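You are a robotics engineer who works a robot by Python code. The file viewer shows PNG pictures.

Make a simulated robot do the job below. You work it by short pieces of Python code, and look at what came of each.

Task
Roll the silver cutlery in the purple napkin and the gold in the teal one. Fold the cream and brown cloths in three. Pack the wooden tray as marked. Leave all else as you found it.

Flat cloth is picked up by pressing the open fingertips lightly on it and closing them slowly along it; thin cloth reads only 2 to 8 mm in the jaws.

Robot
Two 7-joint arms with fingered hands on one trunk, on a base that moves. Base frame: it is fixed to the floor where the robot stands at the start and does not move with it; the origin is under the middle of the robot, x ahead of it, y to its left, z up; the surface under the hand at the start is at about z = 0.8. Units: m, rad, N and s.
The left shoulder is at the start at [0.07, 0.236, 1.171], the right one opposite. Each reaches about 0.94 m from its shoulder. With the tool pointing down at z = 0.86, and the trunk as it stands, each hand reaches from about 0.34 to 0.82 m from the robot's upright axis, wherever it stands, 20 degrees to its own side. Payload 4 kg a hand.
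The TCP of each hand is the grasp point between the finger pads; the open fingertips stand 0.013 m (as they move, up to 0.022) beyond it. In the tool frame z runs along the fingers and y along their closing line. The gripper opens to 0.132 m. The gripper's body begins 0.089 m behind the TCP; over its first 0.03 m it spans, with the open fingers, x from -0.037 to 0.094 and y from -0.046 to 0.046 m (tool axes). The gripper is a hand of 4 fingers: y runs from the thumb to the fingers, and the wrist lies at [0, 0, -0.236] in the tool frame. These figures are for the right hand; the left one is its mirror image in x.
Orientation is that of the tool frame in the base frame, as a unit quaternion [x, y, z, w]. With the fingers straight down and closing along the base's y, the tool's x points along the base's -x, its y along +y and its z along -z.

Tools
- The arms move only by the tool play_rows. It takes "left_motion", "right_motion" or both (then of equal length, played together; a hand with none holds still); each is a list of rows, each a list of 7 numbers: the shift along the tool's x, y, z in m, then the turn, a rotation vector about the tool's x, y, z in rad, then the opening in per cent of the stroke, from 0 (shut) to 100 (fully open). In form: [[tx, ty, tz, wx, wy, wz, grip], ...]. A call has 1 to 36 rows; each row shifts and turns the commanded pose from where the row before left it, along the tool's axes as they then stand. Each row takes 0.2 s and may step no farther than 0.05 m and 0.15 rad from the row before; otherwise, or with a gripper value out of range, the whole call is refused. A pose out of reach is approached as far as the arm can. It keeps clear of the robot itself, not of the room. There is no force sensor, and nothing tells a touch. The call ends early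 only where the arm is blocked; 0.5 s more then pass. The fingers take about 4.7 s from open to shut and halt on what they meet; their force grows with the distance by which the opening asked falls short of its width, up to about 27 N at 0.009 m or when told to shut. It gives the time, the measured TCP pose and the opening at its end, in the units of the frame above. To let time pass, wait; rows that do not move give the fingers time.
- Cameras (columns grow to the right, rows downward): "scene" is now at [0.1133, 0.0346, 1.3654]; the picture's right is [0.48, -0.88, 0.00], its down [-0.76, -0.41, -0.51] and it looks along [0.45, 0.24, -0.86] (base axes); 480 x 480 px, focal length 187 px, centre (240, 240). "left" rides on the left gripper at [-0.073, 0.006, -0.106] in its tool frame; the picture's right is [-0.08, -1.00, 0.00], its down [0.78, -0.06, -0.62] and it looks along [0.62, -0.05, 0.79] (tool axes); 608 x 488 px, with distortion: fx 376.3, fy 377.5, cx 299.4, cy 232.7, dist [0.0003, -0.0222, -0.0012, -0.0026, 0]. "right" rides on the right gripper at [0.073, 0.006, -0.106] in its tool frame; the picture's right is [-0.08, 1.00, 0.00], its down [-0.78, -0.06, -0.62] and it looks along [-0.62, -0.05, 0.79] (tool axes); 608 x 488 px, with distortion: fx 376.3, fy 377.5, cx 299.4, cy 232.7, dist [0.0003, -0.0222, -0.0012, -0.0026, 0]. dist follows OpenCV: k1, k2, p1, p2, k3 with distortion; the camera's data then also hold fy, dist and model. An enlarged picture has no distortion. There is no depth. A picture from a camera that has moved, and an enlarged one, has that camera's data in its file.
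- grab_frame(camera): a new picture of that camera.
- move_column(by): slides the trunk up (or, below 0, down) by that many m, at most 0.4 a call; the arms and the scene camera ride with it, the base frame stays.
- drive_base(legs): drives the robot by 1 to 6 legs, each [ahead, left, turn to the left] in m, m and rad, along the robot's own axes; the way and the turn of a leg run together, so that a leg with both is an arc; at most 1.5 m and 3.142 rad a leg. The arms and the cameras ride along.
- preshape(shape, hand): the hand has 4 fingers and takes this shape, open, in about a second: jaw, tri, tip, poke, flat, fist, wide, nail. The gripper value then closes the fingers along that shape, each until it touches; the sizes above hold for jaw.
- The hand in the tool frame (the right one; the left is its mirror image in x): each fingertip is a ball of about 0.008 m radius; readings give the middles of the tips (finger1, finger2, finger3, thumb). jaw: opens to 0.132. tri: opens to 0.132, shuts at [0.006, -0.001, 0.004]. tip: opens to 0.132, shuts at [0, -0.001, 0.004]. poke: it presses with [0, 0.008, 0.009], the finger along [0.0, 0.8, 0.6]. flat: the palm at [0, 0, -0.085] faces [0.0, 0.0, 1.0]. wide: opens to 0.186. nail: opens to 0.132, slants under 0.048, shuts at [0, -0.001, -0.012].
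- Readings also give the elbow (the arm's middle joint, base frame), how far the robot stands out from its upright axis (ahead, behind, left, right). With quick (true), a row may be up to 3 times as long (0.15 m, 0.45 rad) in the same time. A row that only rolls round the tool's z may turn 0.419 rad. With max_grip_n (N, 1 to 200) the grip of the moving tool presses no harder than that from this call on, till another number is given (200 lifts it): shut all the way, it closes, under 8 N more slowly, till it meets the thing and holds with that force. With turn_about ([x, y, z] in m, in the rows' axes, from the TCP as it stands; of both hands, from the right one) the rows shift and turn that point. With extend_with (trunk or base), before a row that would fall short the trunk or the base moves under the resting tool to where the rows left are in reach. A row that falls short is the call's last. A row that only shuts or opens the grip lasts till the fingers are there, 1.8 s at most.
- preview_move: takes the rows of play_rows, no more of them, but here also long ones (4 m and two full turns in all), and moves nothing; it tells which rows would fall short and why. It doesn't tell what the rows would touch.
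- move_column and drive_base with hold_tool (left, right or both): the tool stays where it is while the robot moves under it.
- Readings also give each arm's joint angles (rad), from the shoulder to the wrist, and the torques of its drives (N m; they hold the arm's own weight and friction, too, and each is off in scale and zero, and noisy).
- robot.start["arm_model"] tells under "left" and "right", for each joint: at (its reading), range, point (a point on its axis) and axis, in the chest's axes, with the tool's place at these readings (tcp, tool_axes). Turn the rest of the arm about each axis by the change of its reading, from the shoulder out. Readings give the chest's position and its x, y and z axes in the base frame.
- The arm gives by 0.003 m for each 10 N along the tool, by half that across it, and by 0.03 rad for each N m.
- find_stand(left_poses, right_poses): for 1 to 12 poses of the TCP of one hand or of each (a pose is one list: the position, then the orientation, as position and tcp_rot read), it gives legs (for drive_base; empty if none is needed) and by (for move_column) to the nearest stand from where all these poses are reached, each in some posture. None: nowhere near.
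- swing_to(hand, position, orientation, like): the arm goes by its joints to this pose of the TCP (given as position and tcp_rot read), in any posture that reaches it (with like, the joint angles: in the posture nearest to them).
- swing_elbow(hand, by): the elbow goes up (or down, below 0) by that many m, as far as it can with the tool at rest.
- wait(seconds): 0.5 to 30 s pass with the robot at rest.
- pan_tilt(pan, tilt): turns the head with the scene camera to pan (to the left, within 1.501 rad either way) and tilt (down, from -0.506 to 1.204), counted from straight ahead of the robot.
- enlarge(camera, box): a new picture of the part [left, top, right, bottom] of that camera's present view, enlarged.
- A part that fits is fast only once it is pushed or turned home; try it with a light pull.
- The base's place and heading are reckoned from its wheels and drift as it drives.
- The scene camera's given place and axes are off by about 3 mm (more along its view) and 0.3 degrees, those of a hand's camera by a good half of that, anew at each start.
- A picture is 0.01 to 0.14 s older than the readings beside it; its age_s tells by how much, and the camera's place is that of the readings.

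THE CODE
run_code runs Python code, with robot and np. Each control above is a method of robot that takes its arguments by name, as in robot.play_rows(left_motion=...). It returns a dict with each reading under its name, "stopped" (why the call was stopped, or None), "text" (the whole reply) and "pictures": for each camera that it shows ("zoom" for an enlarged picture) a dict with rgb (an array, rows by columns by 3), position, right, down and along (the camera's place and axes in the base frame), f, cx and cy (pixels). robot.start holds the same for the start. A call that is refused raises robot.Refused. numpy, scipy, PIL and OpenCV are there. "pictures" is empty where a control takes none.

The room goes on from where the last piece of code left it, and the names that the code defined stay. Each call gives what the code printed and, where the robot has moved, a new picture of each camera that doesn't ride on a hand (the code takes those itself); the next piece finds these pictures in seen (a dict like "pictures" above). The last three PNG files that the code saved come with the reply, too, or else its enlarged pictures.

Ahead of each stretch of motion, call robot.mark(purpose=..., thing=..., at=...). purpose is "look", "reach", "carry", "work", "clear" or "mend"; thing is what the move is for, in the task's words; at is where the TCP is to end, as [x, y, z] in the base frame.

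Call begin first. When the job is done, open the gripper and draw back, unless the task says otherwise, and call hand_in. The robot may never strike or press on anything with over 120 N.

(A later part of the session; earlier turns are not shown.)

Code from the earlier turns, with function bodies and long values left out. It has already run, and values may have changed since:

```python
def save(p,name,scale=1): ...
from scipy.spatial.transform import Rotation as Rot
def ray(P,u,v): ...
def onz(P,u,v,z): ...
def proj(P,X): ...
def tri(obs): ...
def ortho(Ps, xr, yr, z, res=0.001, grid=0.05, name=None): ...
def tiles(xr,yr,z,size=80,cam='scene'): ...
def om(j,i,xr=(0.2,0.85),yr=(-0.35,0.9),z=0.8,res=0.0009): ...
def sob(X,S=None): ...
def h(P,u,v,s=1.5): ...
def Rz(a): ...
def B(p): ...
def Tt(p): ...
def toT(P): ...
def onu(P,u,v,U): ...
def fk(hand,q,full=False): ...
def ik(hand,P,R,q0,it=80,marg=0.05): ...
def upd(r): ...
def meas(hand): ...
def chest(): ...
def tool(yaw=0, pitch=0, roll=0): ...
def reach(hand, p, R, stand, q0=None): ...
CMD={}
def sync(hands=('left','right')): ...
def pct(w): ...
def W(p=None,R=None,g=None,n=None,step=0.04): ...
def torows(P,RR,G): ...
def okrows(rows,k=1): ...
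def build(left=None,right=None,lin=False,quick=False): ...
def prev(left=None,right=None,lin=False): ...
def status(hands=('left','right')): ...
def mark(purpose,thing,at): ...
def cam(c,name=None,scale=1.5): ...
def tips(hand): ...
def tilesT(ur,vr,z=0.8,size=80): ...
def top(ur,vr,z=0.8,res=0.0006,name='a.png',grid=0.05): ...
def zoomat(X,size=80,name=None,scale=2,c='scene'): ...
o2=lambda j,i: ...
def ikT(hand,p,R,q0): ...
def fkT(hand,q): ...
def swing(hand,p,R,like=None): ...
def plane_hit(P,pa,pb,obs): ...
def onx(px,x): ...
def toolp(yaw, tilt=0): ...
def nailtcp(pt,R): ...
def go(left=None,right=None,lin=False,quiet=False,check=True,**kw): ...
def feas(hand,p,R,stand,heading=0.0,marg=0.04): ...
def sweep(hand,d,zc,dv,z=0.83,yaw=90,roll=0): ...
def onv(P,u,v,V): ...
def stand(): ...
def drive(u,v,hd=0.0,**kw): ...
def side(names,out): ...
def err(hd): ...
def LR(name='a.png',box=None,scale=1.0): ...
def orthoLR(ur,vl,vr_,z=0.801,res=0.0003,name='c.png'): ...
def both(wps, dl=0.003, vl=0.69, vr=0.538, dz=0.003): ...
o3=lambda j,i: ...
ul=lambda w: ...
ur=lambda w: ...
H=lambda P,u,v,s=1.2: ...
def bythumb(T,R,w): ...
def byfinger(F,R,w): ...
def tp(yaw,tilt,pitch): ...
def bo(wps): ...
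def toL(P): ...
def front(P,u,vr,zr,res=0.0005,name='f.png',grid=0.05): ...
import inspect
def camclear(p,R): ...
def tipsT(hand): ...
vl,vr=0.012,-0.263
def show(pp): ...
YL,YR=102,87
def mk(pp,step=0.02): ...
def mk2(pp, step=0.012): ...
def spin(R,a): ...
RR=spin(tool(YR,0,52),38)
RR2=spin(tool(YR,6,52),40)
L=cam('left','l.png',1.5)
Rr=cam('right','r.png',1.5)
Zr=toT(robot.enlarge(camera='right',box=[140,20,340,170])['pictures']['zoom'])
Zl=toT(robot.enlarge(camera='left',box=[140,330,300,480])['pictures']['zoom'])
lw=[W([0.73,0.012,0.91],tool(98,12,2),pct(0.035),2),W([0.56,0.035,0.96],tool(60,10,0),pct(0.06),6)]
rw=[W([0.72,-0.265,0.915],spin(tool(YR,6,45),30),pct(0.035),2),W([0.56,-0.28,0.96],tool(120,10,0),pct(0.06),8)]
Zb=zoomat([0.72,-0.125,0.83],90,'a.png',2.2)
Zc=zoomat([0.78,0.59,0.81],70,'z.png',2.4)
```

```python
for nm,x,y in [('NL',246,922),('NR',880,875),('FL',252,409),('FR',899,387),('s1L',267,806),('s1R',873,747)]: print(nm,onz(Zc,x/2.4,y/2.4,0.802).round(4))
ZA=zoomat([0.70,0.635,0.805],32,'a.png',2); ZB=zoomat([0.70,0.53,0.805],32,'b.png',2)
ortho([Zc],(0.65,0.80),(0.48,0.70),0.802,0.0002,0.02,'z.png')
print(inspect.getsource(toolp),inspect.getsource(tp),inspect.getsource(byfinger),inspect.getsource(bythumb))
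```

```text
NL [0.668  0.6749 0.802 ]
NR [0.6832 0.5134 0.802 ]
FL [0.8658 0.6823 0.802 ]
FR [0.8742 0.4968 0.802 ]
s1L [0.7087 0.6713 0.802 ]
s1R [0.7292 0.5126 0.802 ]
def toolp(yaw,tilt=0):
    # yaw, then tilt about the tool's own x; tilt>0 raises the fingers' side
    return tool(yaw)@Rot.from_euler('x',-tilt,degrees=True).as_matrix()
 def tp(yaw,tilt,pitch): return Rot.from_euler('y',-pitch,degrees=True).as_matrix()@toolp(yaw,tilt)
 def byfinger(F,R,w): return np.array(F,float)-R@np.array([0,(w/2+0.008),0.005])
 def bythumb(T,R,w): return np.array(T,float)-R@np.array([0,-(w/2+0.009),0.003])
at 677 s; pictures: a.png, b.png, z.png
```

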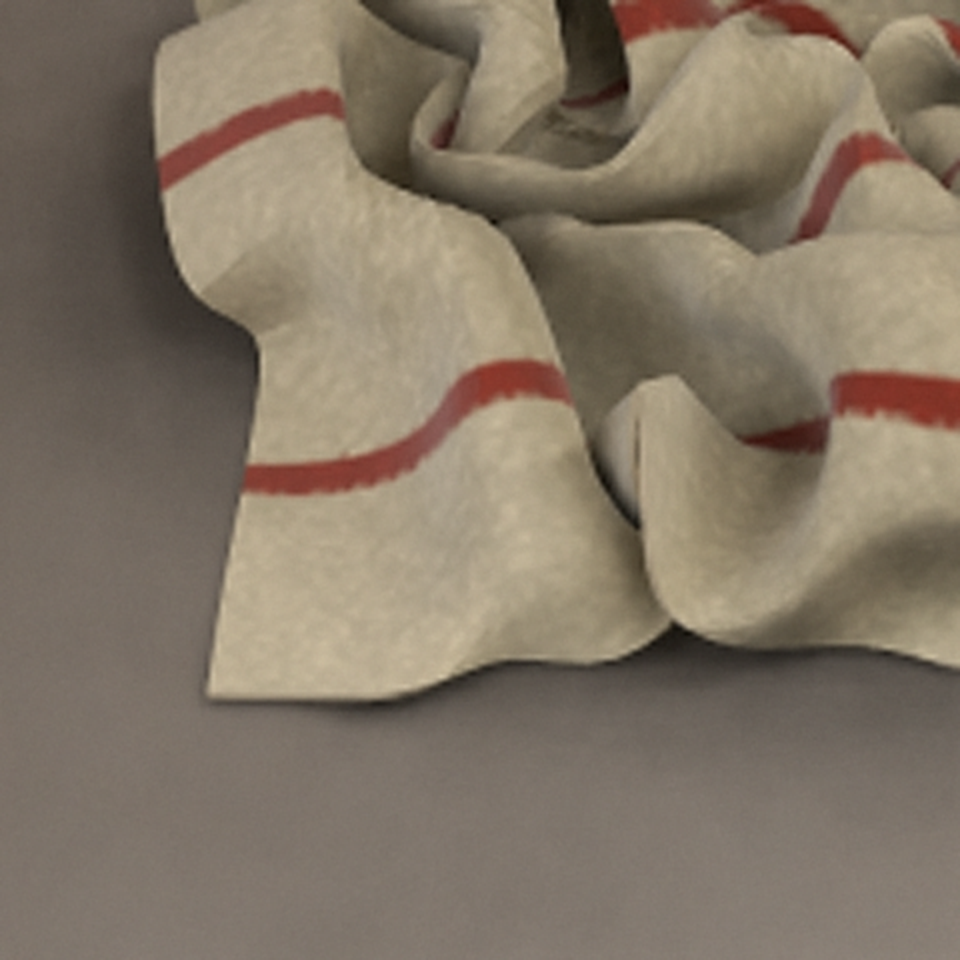

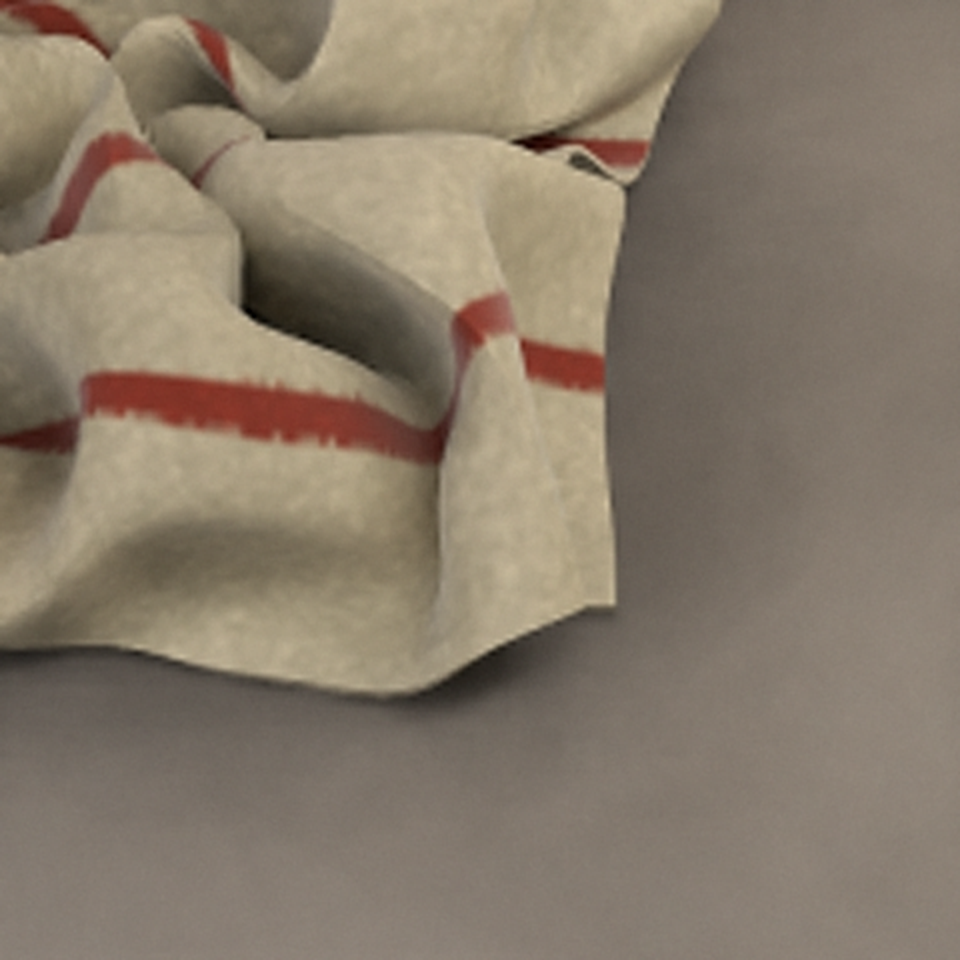

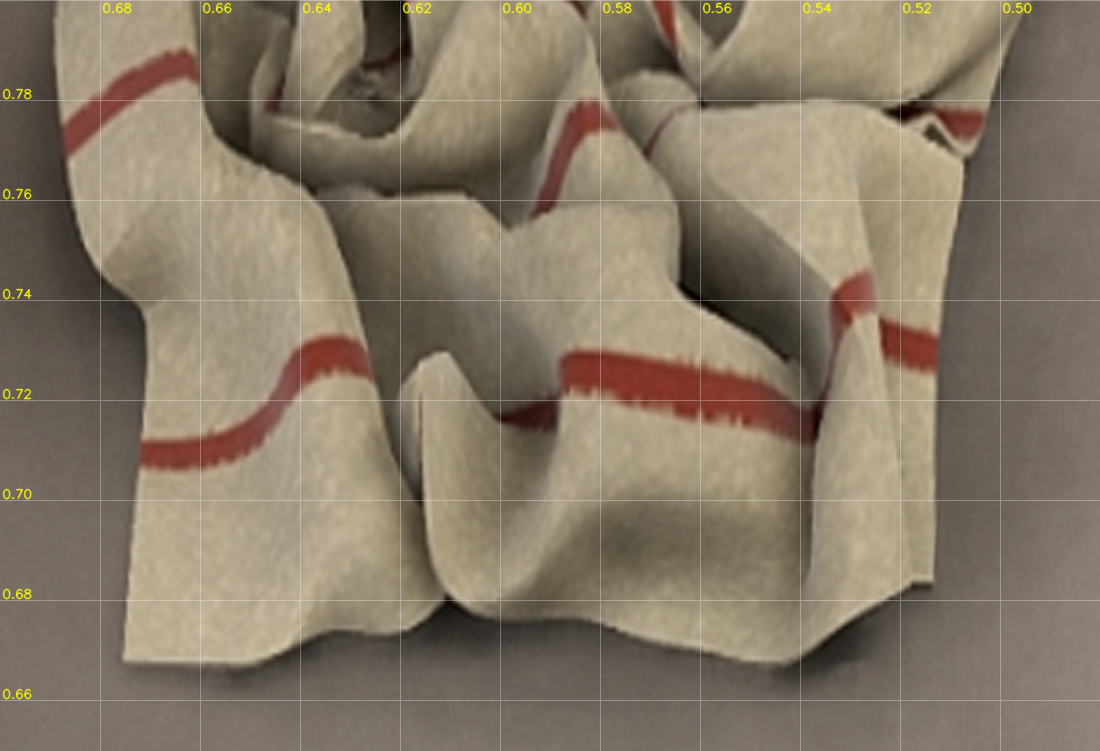

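```python
mark('reach','cream cloth',[0.655,0.505,0.865])
go(right=[W([0.655,0.505,0.865],tool(92,3,10),pct(0.05))])
Rr=cam('right','r.png',1.6)
Zr=zoomat([0.685,0.525,0.81],170,'a.png',1.6,c='right')
```

```text
right p [0.6569 0.5058 0.8641] err mm [ 1.9  0.8 -0.9] rot [-0.3  0.1  0. ] w 0.0499 q [ 1.83  0.24 -2.14  1.18 -0.99  0.46 -0.57] elb [0.4  0.3  1.25]
at 679 s; pictures: scene, r.png, a.png
```

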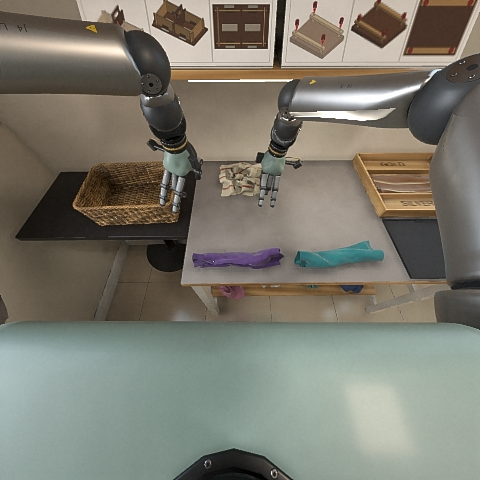

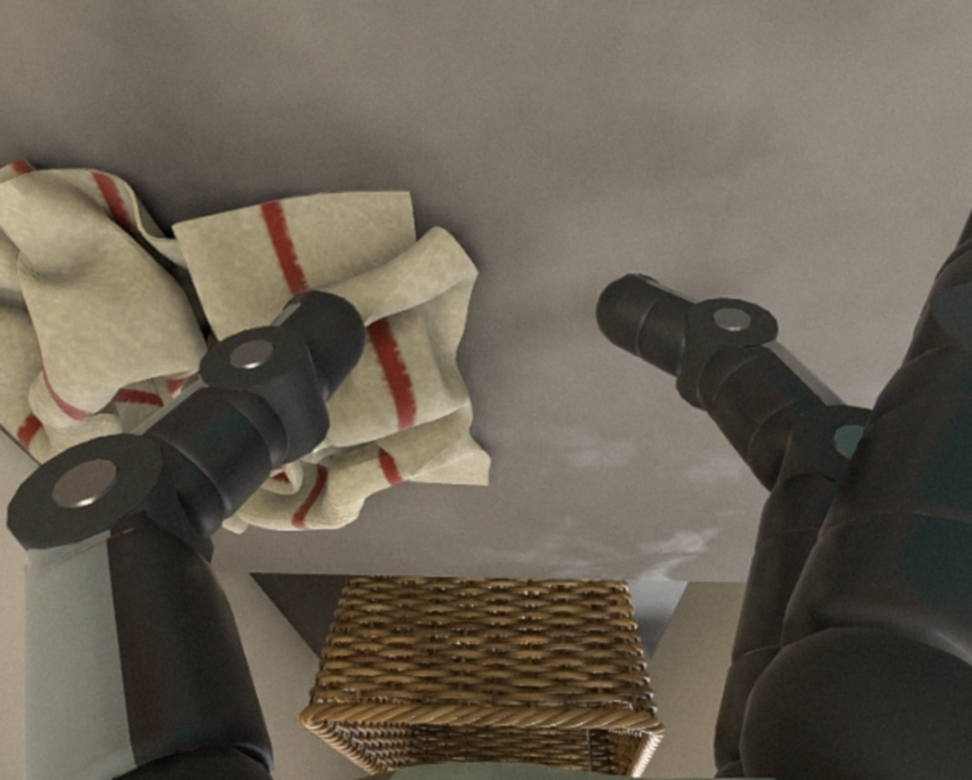

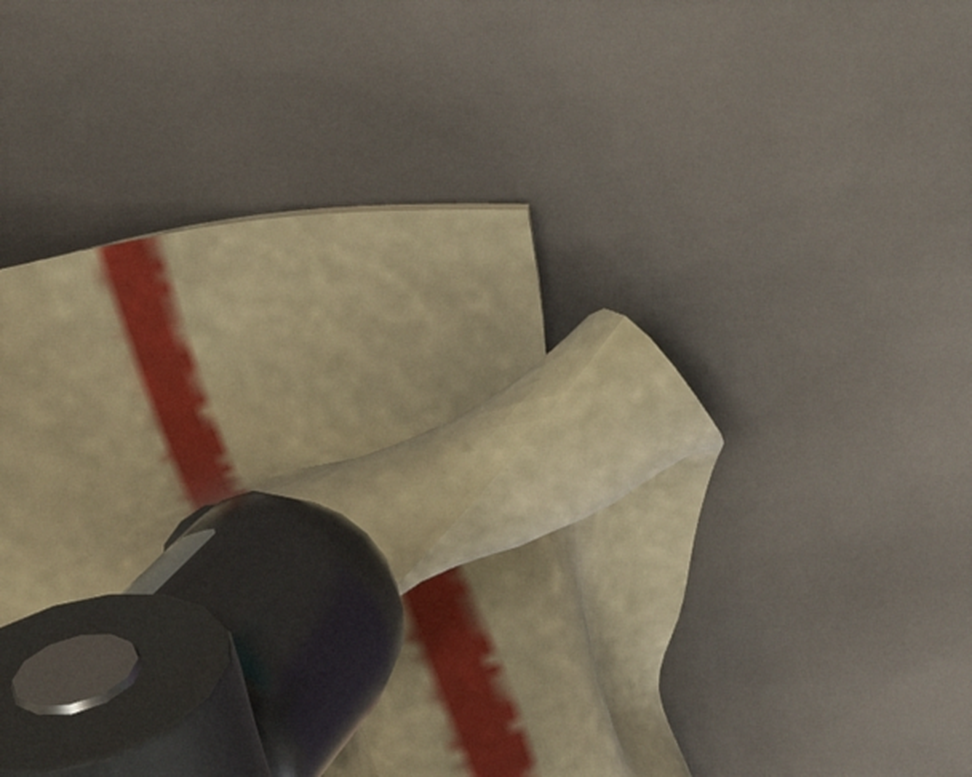

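```python
print('corner',tri([h(Zr,528,205,1.6),h(ZB,615,605,2)]))
print('stripe end',tri([h(Zr,130,243,1.6),h(ZB,604,374,2)]))
print('roof right',tri([h(Zr,612,311,1.6),h(ZB,588,607,2)]))
print('roof left',tri([h(Zr,722,440,1.6),h(ZB,410,694,2)]))
print('NL corner',tri([h(Rr,489,485,1.6),h(ZA,208,696,2)]))
Zr2=zoomat([0.685,0.62,0.81],120,'b.png',1.6,c='right')
```

```text
corner (array([0.68175923, 0.51166725, 0.80059798]), [0.0027417872126337364, 0.002741787212633711])
stripe end (array([0.72226307, 0.5118328 , 0.80520917]), [0.0024638435034061053, 0.002463843503406224])
roof right (array([0.67245771, 0.51725106, 0.81036273]), [0.0020852586259105126, 0.0020852586259104177])
roof left (array([0.66354815, 0.54122449, 0.80190808]), [0.0029317408287537804, 0.002931740828753847])
NL corner (array([0.66525462, 0.67385359, 0.79989795]), [0.0030625345579681344, 0.0030625345579681686])
at 679 s; pictures: b.png
```

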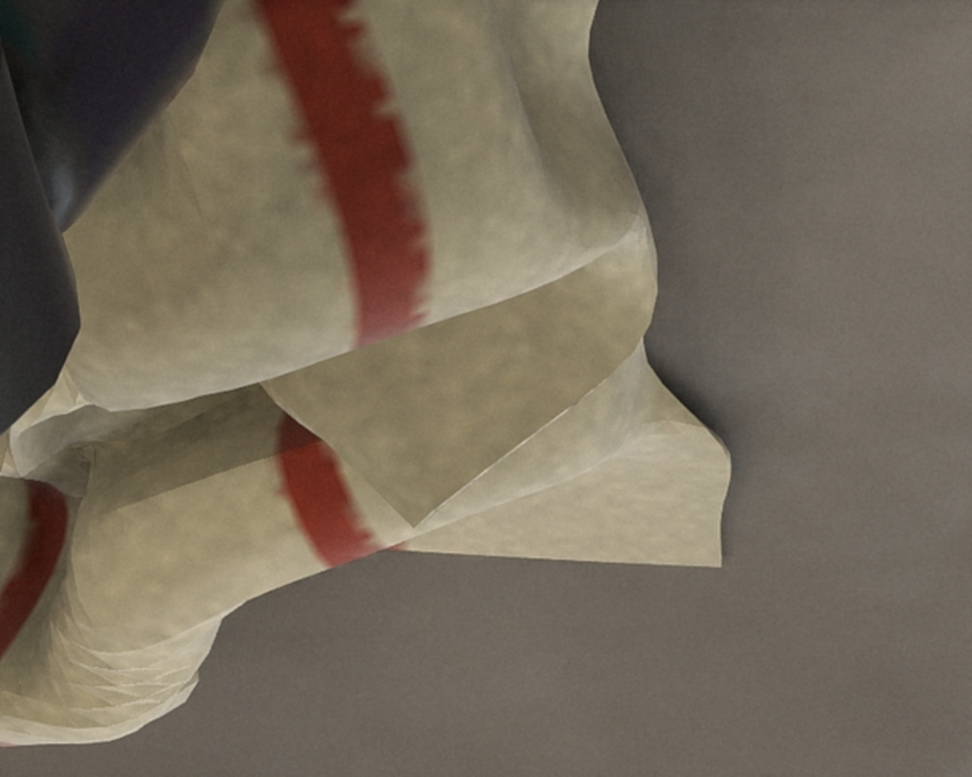

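```python
Rl=toolp(43,0); w=0.04
T=np.array([0.702,0.637,0.81]); pl=bythumb(T,Rl,w); print(pl, pl+Rl@[0,w/2+0.008,0.005])
mark('reach','cream cloth',[pl[0],pl[1],0.85])
go(left=[W([pl[0]-0.02,pl[1]+0.01,0.89],toolp(48,0),pct(0.045)),W([pl[0],pl[1],0.85],Rl,pct(w),3)])
L=cam('left','l.png',1.6)
Zl=zoomat([0.685,0.655,0.805],170,'a.png',1.6,c='left')
print(np.round(tips('left'),4))
```

```text
[0.68222205 0.65820926 0.813     ] [0.66312609 0.67868716 0.808     ]
STOPPED: stopped in row 7 (left hand): the arm was blocked; the commanded pose is now the measured one | time: 680.8
left_position: [0.5872, 0.7389, 0.8774]
left_tcp_rot: [-0.448, 0.894, 0.001, -0.003]
left_grip_width: 0.0382
left_shape: tip
left_fingertips: [[-0.0227, 0.0987, -0.0091], [0.0002, 0.0239, 0.0043], [0.0227, 0.0977, -0.0079], [-0.0002, -0.0293, 0.0038]]
left_joint angles: [1.799, -0.054, -2.25, 0.81, -1.197, 0.635, -1.419]
left_joint torques: [24.0, -0.44, 3.22, -4.35, -0.06, -0.21, 0.0]
left_elbow: [0.3071, 0.8319, 1.2441]
right_position: [0.5919, 0.5794, 0.8645]
right_tcp_rot: [0.755, -0.649, -0.048, -0.079]
right_grip_width: 0.0499
right_shape: tip
right_fingertips: [[0.0228, 0.09
time: 680.8
left_position: [0.5872, 0.7389, 0.8774]
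left_tcp_rot: [-0.448, 0.894, 0.001, -0.003]
left_grip_width: 0.0382
left_shape: tip
left_fingertips: [[-0.0227, 0.0987, -0.0091], [0.0002, 0.0239, 0.0043], [0.0227, 0.0977, -0.0079], [-0.0002, -0.0293, 0.0038]]
left_joint angles: [1.799, -0.054, -2.25, 0.81, -1.197, 0.635, -1.419]
left_joint torques: [24.0, -0.44, 3.22, -4.35, -0.06, -0.21, 0.0]
left p [0.6713 0.6634 0.8774] err mm [0. 0. 0.] rot [0. 0. 0.] w 0.0382 q [ 1.8  -0.05 -2.25  0.81 -1.2   0.64 -1.42] elb [0.4  0.79 1.24]
Traceback (most recent call last):
  File "code209", line 4, in <module>
    go(left=[W([pl[0]-0.02,pl[1]+0.01,0.89],toolp(48,0),pct(0.045)),W([pl[0],pl[1],0.85],Rl,pct(w),3)])
    ~~^^^^^^^^^^^^^^^^^^^^^^^^^^^^^^^^^^^^^^^^^^^^^^^^^^^^^^^^^^^^^^^^^^^^^^^^^^^^^^^^^^^^^^^^^^^^^^^^^
  File "code34", line 16, in go
    print(r['text'][:400]); sync(list(out)); status(list(out)); raise RuntimeError('stopped or short')
                                                                ^^^^^^^^^^^^^^^^^^^^^^^^^^^^^^^^^^^^^^
RuntimeError: stopped or short
at 681 s; pictures: scene
```

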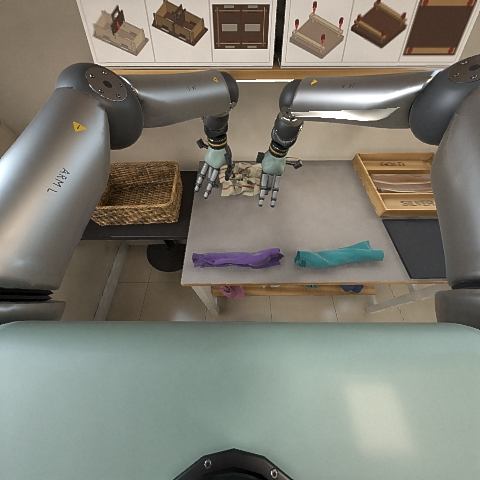

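```python
Z=zoomat([0.69,0.6,1.16],130,'z.png',2)
P=cam('scene','s.png',2)
am=robot.start['arm_model']['left']; print(am)
r=robot.wait(seconds=0.5); upd(r); print(r['text'])
```

```text
{'at': [-0.24278, 2.12145, 0.15848, 2.2246, -1.1315, 0.33598, -2.29493], 'range': [[-1.15192, 2.96706], [-0.40143, 2.56563], [-2.56563, 2.56563], [0.03491, 2.51327], [-1.46608, 1.46608], [-2.00713, 2.00713], [-3.00197, 3.00197]], 'point': [[0.0665, 0.1604, 0.0007], [0.0665, 0.2336, 0.0009], [0.0794, 0.3223, 0.054], [0.1407, 0.5268, 0.1746], [0.362, 0.383, 0.0754], [0.3825, 0.4004, 0.0016], [0.3832, 0.4005, -0.0534]], 'axis': [[0.0, -1.0, -0.0016], [0.9714, 0.0004, -0.2375], [-0.1243, -0.8513, -0.5097], [-0.0466, 0.5181, -0.8541], [-0.7014, -0.6257, -0.3413], [-0.6635, 0.7481, -0.0079], [-0.0144, -0.0022, 0.9999]], 'slides': [False, False, False, False, False, False, False], 'tcp': [0.3859, 0.4009, -0.2347], 'tool_axes': [[-0.9999, -0.0014, -0.0144], [-0.0014, 1.0, 0.0022], [0.0144, 0.0022, -0.9999]]}
time: 681.3
left_position: [0.5874, 0.7388, 0.8773]
left_tcp_rot: [-0.449, 0.894, 0.0, -0.002]
left_grip_width: 0.0384
left_shape: tip
left_fingertips: [[-0.0223, 0.1017, -0.0105], [0.0006, 0.0278, 0.0051], [0.0227, 0.0977, -0.0079], [0.0002, -0.0288, 0.0036]]
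left_joint angles: [1.799, -0.052, -2.25, 0.812, -1.197, 0.634, -1.417]
left_joint torques: [24.16, -0.41, 2.94, -4.36, -0.1, -0.2, 0.05]
left_elbow: [0.3071, 0.8319, 1.2441]
right_position: [0.5919, 0.5794, 0.8644]
right_tcp_rot: [0.755, -0.649, -0.048, -0.079]
right_grip_width: 0.0499
right_shape: tip
right_fingertips: [[0.0228, 0.0986, -0.0077], [0.0002, 0.0328, 0.0047], [-0.0231, 0.1022, -0.0116], [-0.0003, -0.0347, 0.004]]
right_joint angles: [1.824, 0.251, -2.14, 1.189, -0.988, 0.464, -0.576]
right_joint torques: [24.41, -1.09, 5.86, -2.91, 0.27, 0.03, 0.05]
right_elbow: [0.3571, 0.346, 1.254]
trunk travel left (down, up): [-0.664, 0.276]
robot x, y, heading: [-0.0777, 0.5939, 0.112]
stands out: [0.75, 0.29, 0.3, 0.38]
chest position: [-0.0749, 0.5951, 1.1846]
chest axes: [[0.9936, 0.113, -0.0041], [-0.113, 0.9936, 0.0001], [0.0041, 0.0004, 1.0]]
head pan, tilt: [0.002, 1.033]
at 681 s; pictures: scene, z.png, s.png
```

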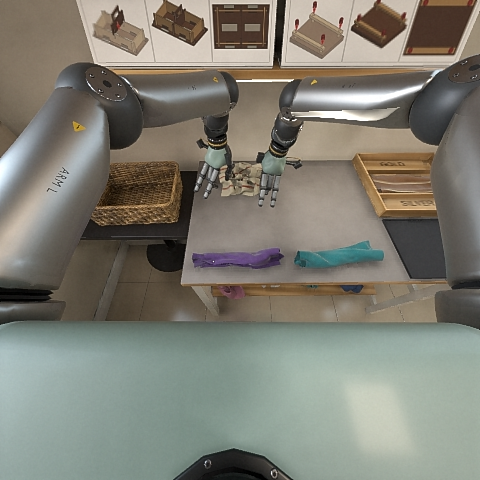

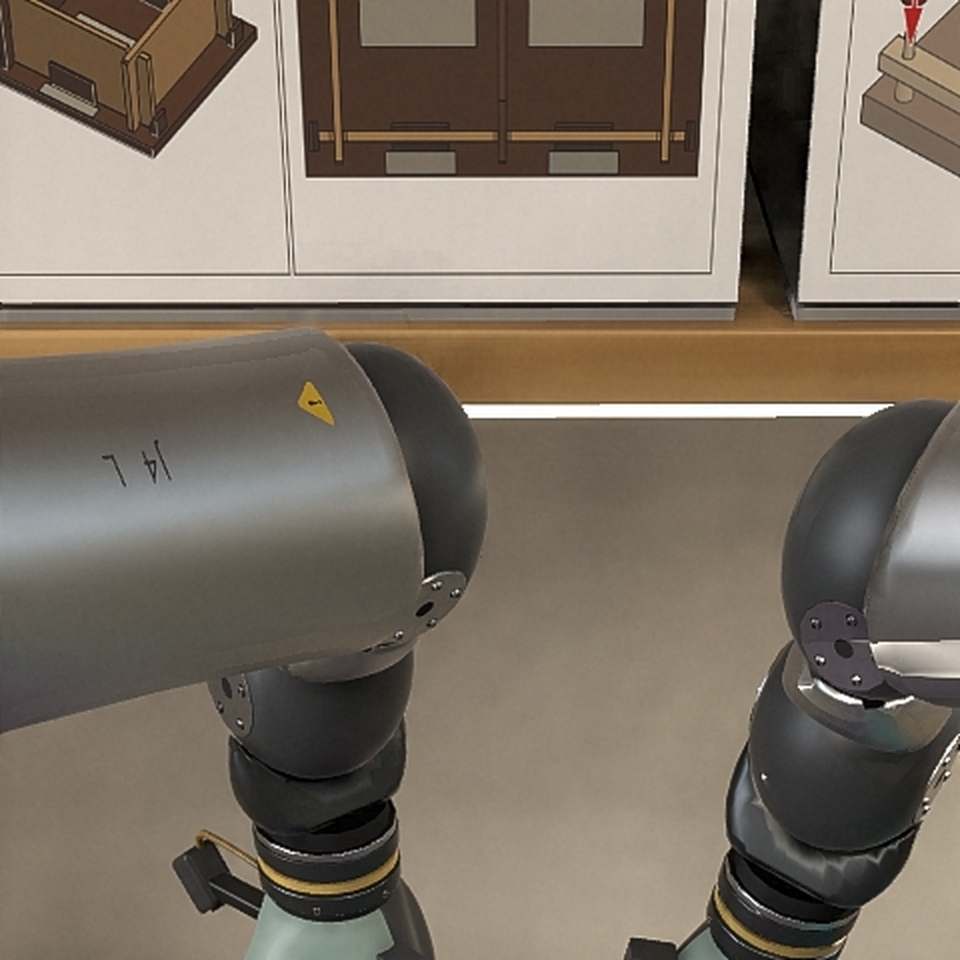

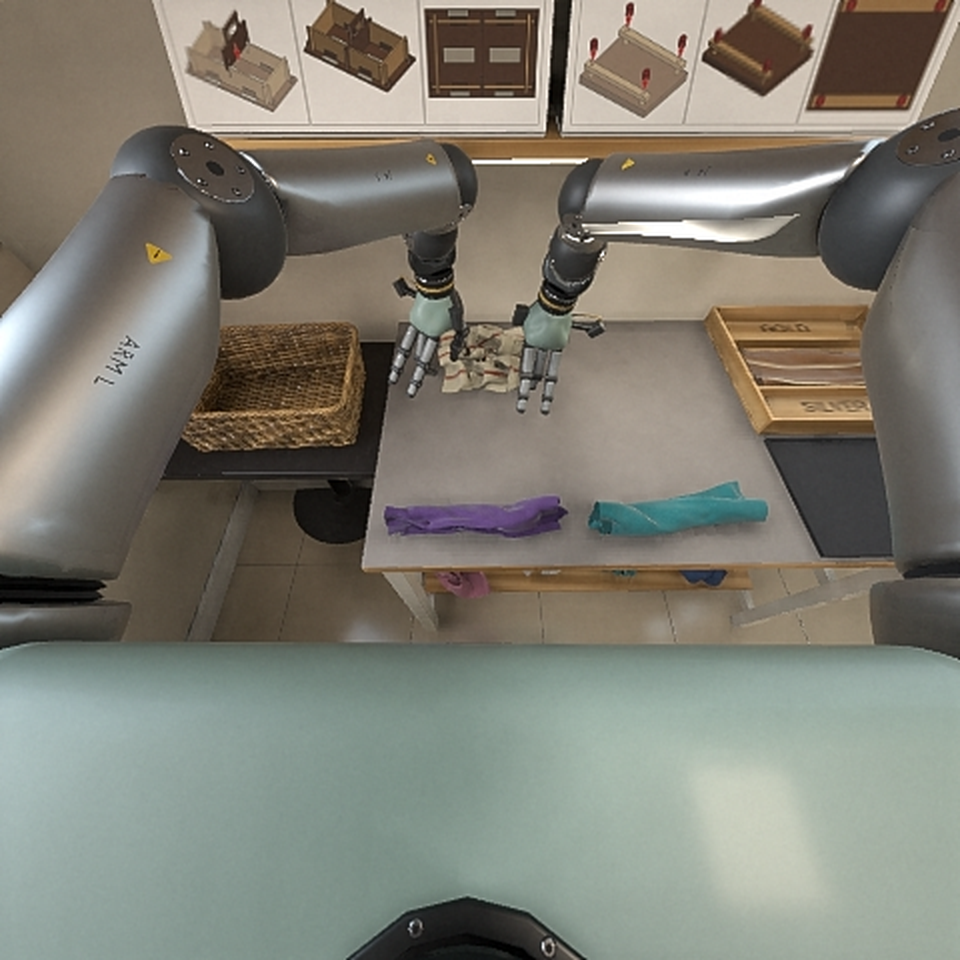

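```python
from scipy.optimize import least_squares
LASTR=r
def chest(r=None):
    r=r or LASTR
    c=np.array(r['chest position']); A=np.array(r['chest axes']).T
    Tm=Rz(-np.radians(6.863)); return Tm@c,Tm@A
def fk(hand,q,ch=None):
    am=robot.start['arm_model'][hand]; c,A=ch or chest()
    Rm=np.eye(3); t=np.zeros(3); pts=[]
    for i in range(7):
        p=np.array(am['point'][i]); a=np.array(am['axis'][i]); a=a/np.linalg.norm(a)
        pts.append(Rm@p+t)
        Ri=Rot.from_rotvec(a*(q[i]-am['at'][i])).as_matrix()
        t=t+Rm@(p-Ri@p); Rm=Rm@Ri
    tcp=Rm@np.array(am['tcp'])+t; Rt=Rm@np.array(am['tool_axes']).T
    return np.array(pts)@A.T+c, A@tcp+c, A@Rt
def shelfd(X):
    lo=np.array([0.70,0.055,1.168]); hi=np.array([0.95,1.2,1.7])
    return np.linalg.norm(np.maximum(np.maximum(lo-X,X-hi),0),axis=-1)
for hd in ('left','right'):
    q=r[hd+'_joint angles']; pts,tcp,Rt=fk(hd,q); print(hd,pts[3:].round(3).tolist(),tcp.round(3),meas(hd)[0].round(3),np.degrees(Rot.from_matrix(Rt.T@meas(hd)[1]).magnitude()).round(2),shelfd(pts[4:]).round(3))
P=cam('scene')
for hd in ('left','right'):
    pts,_,_=fk(hd,r[hd+'_joint angles']); print(hd,[np.round(np.array(proj(Z,x))*2) for x in pts[4:]], np.linalg.norm(pts[4]-Z['position']), Z['f']*2)
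L=cam('left','l.png',1.6)
```

```text
left [[0.406, 0.788, 1.244], [0.633, 0.634, 1.179], [0.67, 0.663, 1.116], [0.669, 0.663, 1.061]] [0.669 0.663 0.879] [0.671 0.663 0.877] 0.17 [0.067 0.06  0.112]
right [[0.398, 0.299, 1.253], [0.608, 0.467, 1.169], [0.642, 0.462, 1.099], [0.644, 0.471, 1.045]] [0.654 0.504 0.867] [0.657 0.505 0.864] 0.15 [0.092 0.091 0.135]
left [array([374., 497.]), array([314., 655.]), array([329., 804.])] 0.5567346177919849 1379.4
right [array([908., 569.]), array([860., 743.]), array([804., 877.])] 0.5518140836596827 1379.4
at 681 s; pictures: l.png
```

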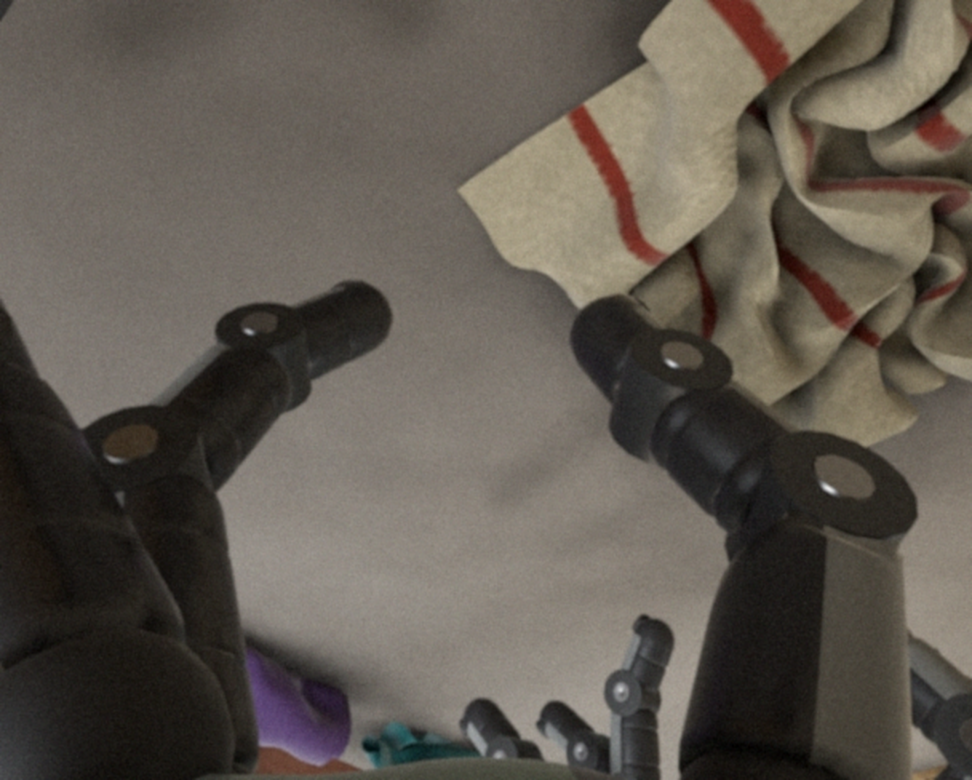

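```python
_upd=upd
def upd(r):
    global LASTR
    if 'chest position' in r: LASTR=r
    return _upd(r)
def ikpath(hand,P,RR):
    am=robot.start['arm_model'][hand]; lo,hi=np.array(am['range']).T
    q=np.clip(np.array(LASTR[hand+'_joint angles']),lo+1e-3,hi-1e-3); ch=chest(); res=[]
    for p,R in zip(P,RR):
        q0=q.copy()
        def f(q):
            _,t,Rt=fk(hand,q,ch); return np.r_[(t-p)*10,Rot.from_matrix(Rt.T@R).as_rotvec()*2,(q-q0)*0.03]
        q=least_squares(f,q0,bounds=(lo,hi),max_nfev=30).x; q=np.clip(q,lo+1e-4,hi-1e-4); res.append(fk(hand,q,ch)[0])
    return np.array(res)
def clear(left=None,right=None,lin=False):
    out,rows,n=build(left,right,lin); J={}
    for hd in ('left','right'):
        P,RR=(out[hd][0],out[hd][1]) if hd in out else ([meas(hd)[0]],[meas(hd)[1]])
        J[hd]=ikpath(hd,P,RR)
        if hd in out: print(hd,'shelf gap J5',(shelfd(J[hd][:,4])-0.067).round(3).tolist(),'J6 min',(shelfd(J[hd][:,5])-0.045).min().round(3))
    k=lambda a,i:a[min(i,len(a)-1)]
    print('J5 separation min',min(np.linalg.norm(k(J['left'],i)[4]-k(J['right'],i)[4]) for i in range(n+1)).round(3))
    return J
print('corner',onz(L,458/1.6,190/1.6,0.803),'stripe end',onz(L,576/1.6,111/1.6,0.804))
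print('ridge stripe',tri([h(L,652,258,1.6),h(toL(ZA),545,380,2)]))
def lean(R,a): return R@Rot.from_euler('y',a,degrees=True).as_matrix()
Rl=lean(toolp(38,0),-9); print(Rl[:,2].round(3))
if Rl[0,2]<0: Rl=lean(toolp(38,0),9)
w=0.04; T=np.array([0.699,0.636,0.81]); pl=bythumb(T,Rl,w); print(pl, pl+Rl@[0,w/2+0.008,0.005])
lw=[W([pl[0]-0.006,pl[1]+0.002,0.84],Rl,pct(w),3),W([pl[0],pl[1],0.824],Rl,pct(w),2)]
rw=[W([0.645,0.475,0.862],tool(92,6,14),None,4)]
J=clear(lw,rw)
```

```text
corner [0.66853934 0.66910415 0.803     ] stripe end [0.70983918 0.66580918 0.804     ]
ridge stripe (array([0.70673933, 0.62276421, 0.82697176]), [0.002399505441485945, 0.002399505441485913])
[ 0.123  0.096 -0.988]
[0.680776   0.65856338 0.81296307] [0.66415384 0.68110923 0.80802462]
left shelf gap J5 [-0.003, 0.007, 0.017, 0.028, 0.029, 0.029] J6 min 0.016
right shelf gap J5 [0.024, 0.029, 0.034, 0.039, 0.045] J6 min 0.046
J5 separation min 0.166
at 681 s; pictures: none, as the robot has not moved
```

```python
w=0.037; T=np.array([0.695,0.637,0.81]); pl=bythumb(T,Rl,w)
mark('reach','cream cloth',[pl[0],pl[1],0.8145])
lw=[W([pl[0]-0.006,pl[1]+0.002,0.845],Rl,pct(w),3),W([pl[0],pl[1],0.824],Rl,pct(w),2),W([pl[0],pl[1],0.8145],Rl,pct(w),3)]
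go(lw,rw)
print(np.round(tips('left'),4))
L=cam('left','l.png',1.6); Z=zoomat([0.69,0.65,0.81],40,'z.png',2)
```

```text
left p [0.6782 0.6573 0.8166] err mm [ 0.5 -1.1  2.1] rot [-0.4 -0.4  0.1] w 0.0373 q [ 1.71 -0.06 -2.22  0.9  -1.12  0.34 -1.44] elb [0.41 0.79 1.21]
right p [0.6463 0.4754 0.8616] err mm [ 1.3  0.4 -0.4] rot [-0.2 -0.1  0.2] w 0.0499 q [ 1.83  0.42 -2.11  1.36 -0.92  0.36 -0.57] elb [0.38 0.24 1.25]
[[0.6313 0.7499 0.8295]
 [0.6629 0.6791 0.8115]
 [0.5955 0.7226 0.8247]
 [0.6961 0.6358 0.8137]]
at 684 s; pictures: scene, l.png, z.png
```

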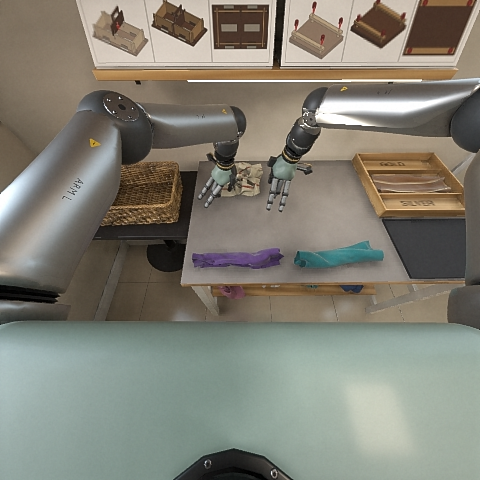

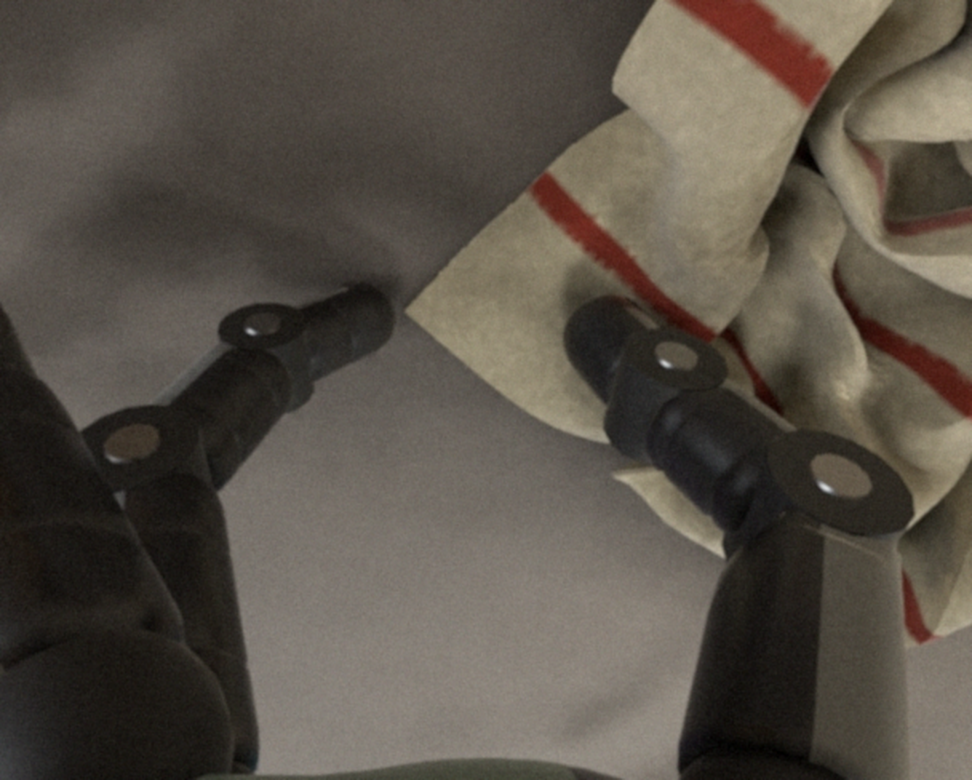

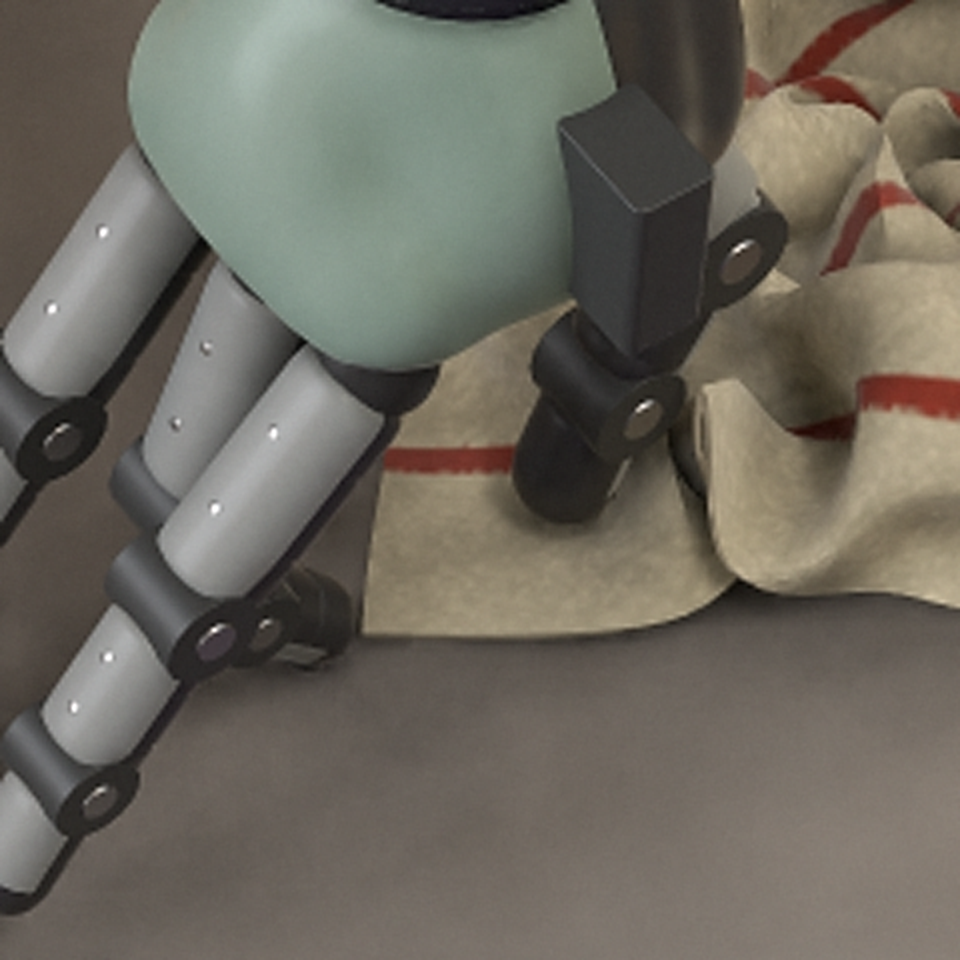

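```python
p0=CMD['left'][0]; d=-Rl[:,1]
mark('work','cream cloth',p0+d*0.012)
go(left=[W(p0+d*0.012,Rl,pct(0.004),8),W(None,None,0,1)],lin=True,max_grip_n=200)
L=cam('left','l.png',1.6); Z=zoomat([0.69,0.65,0.81],40,'z.png',2)
```

```text
left p [0.6855 0.6468 0.8176] err mm [ 0.4 -2.1  3.1] rot [-0.3 -0.4  0.2] w 0.0 q [ 1.69 -0.12 -2.25  0.79 -1.13  0.4  -1.47] elb [0.4  0.77 1.21]
at 687 s; pictures: scene, l.png, z.png
```

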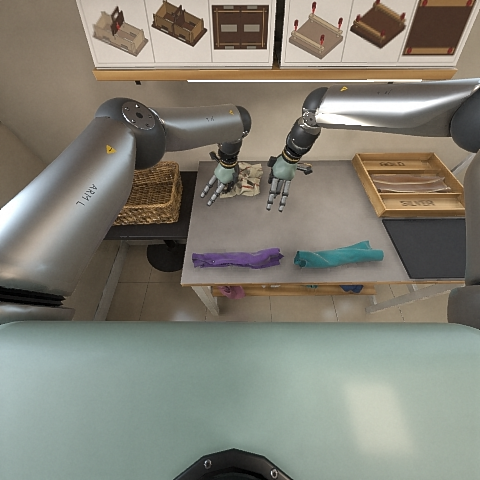

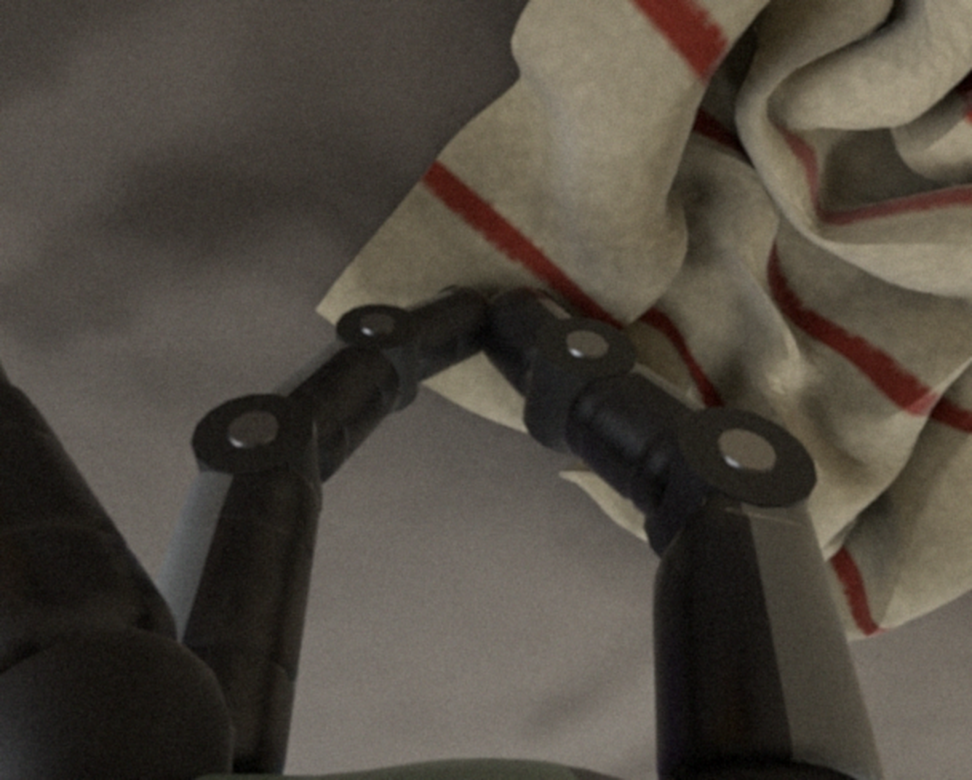

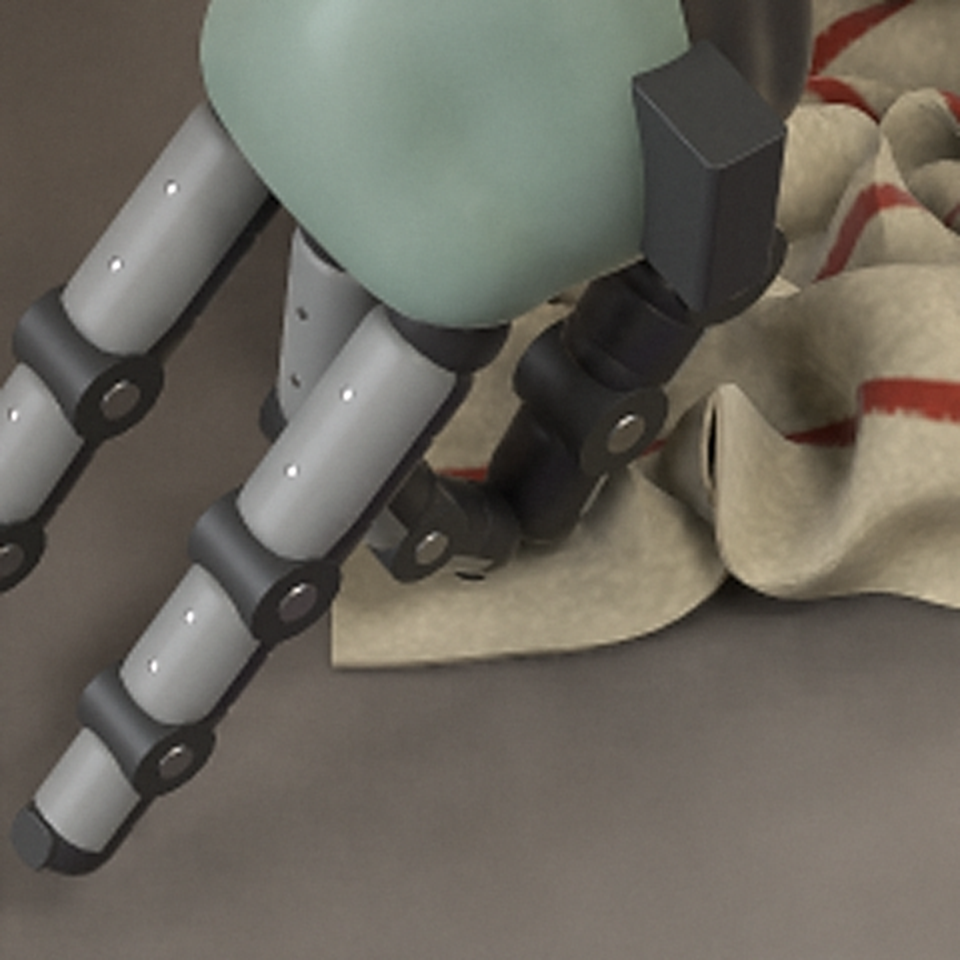

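```python
Zl=zoomat([0.765,0.665,0.815],260,'a.png',1.6,c='left')
Rr=cam('right','r.png',1.6)
Zr=zoomat([0.775,0.515,0.815],200,'b.png',1.6,c='right')
Zc=zoomat([0.78,0.59,0.81],56,'z.png',2.4)
```

```text
at 687 s; pictures: r.png, b.png, z.png
```

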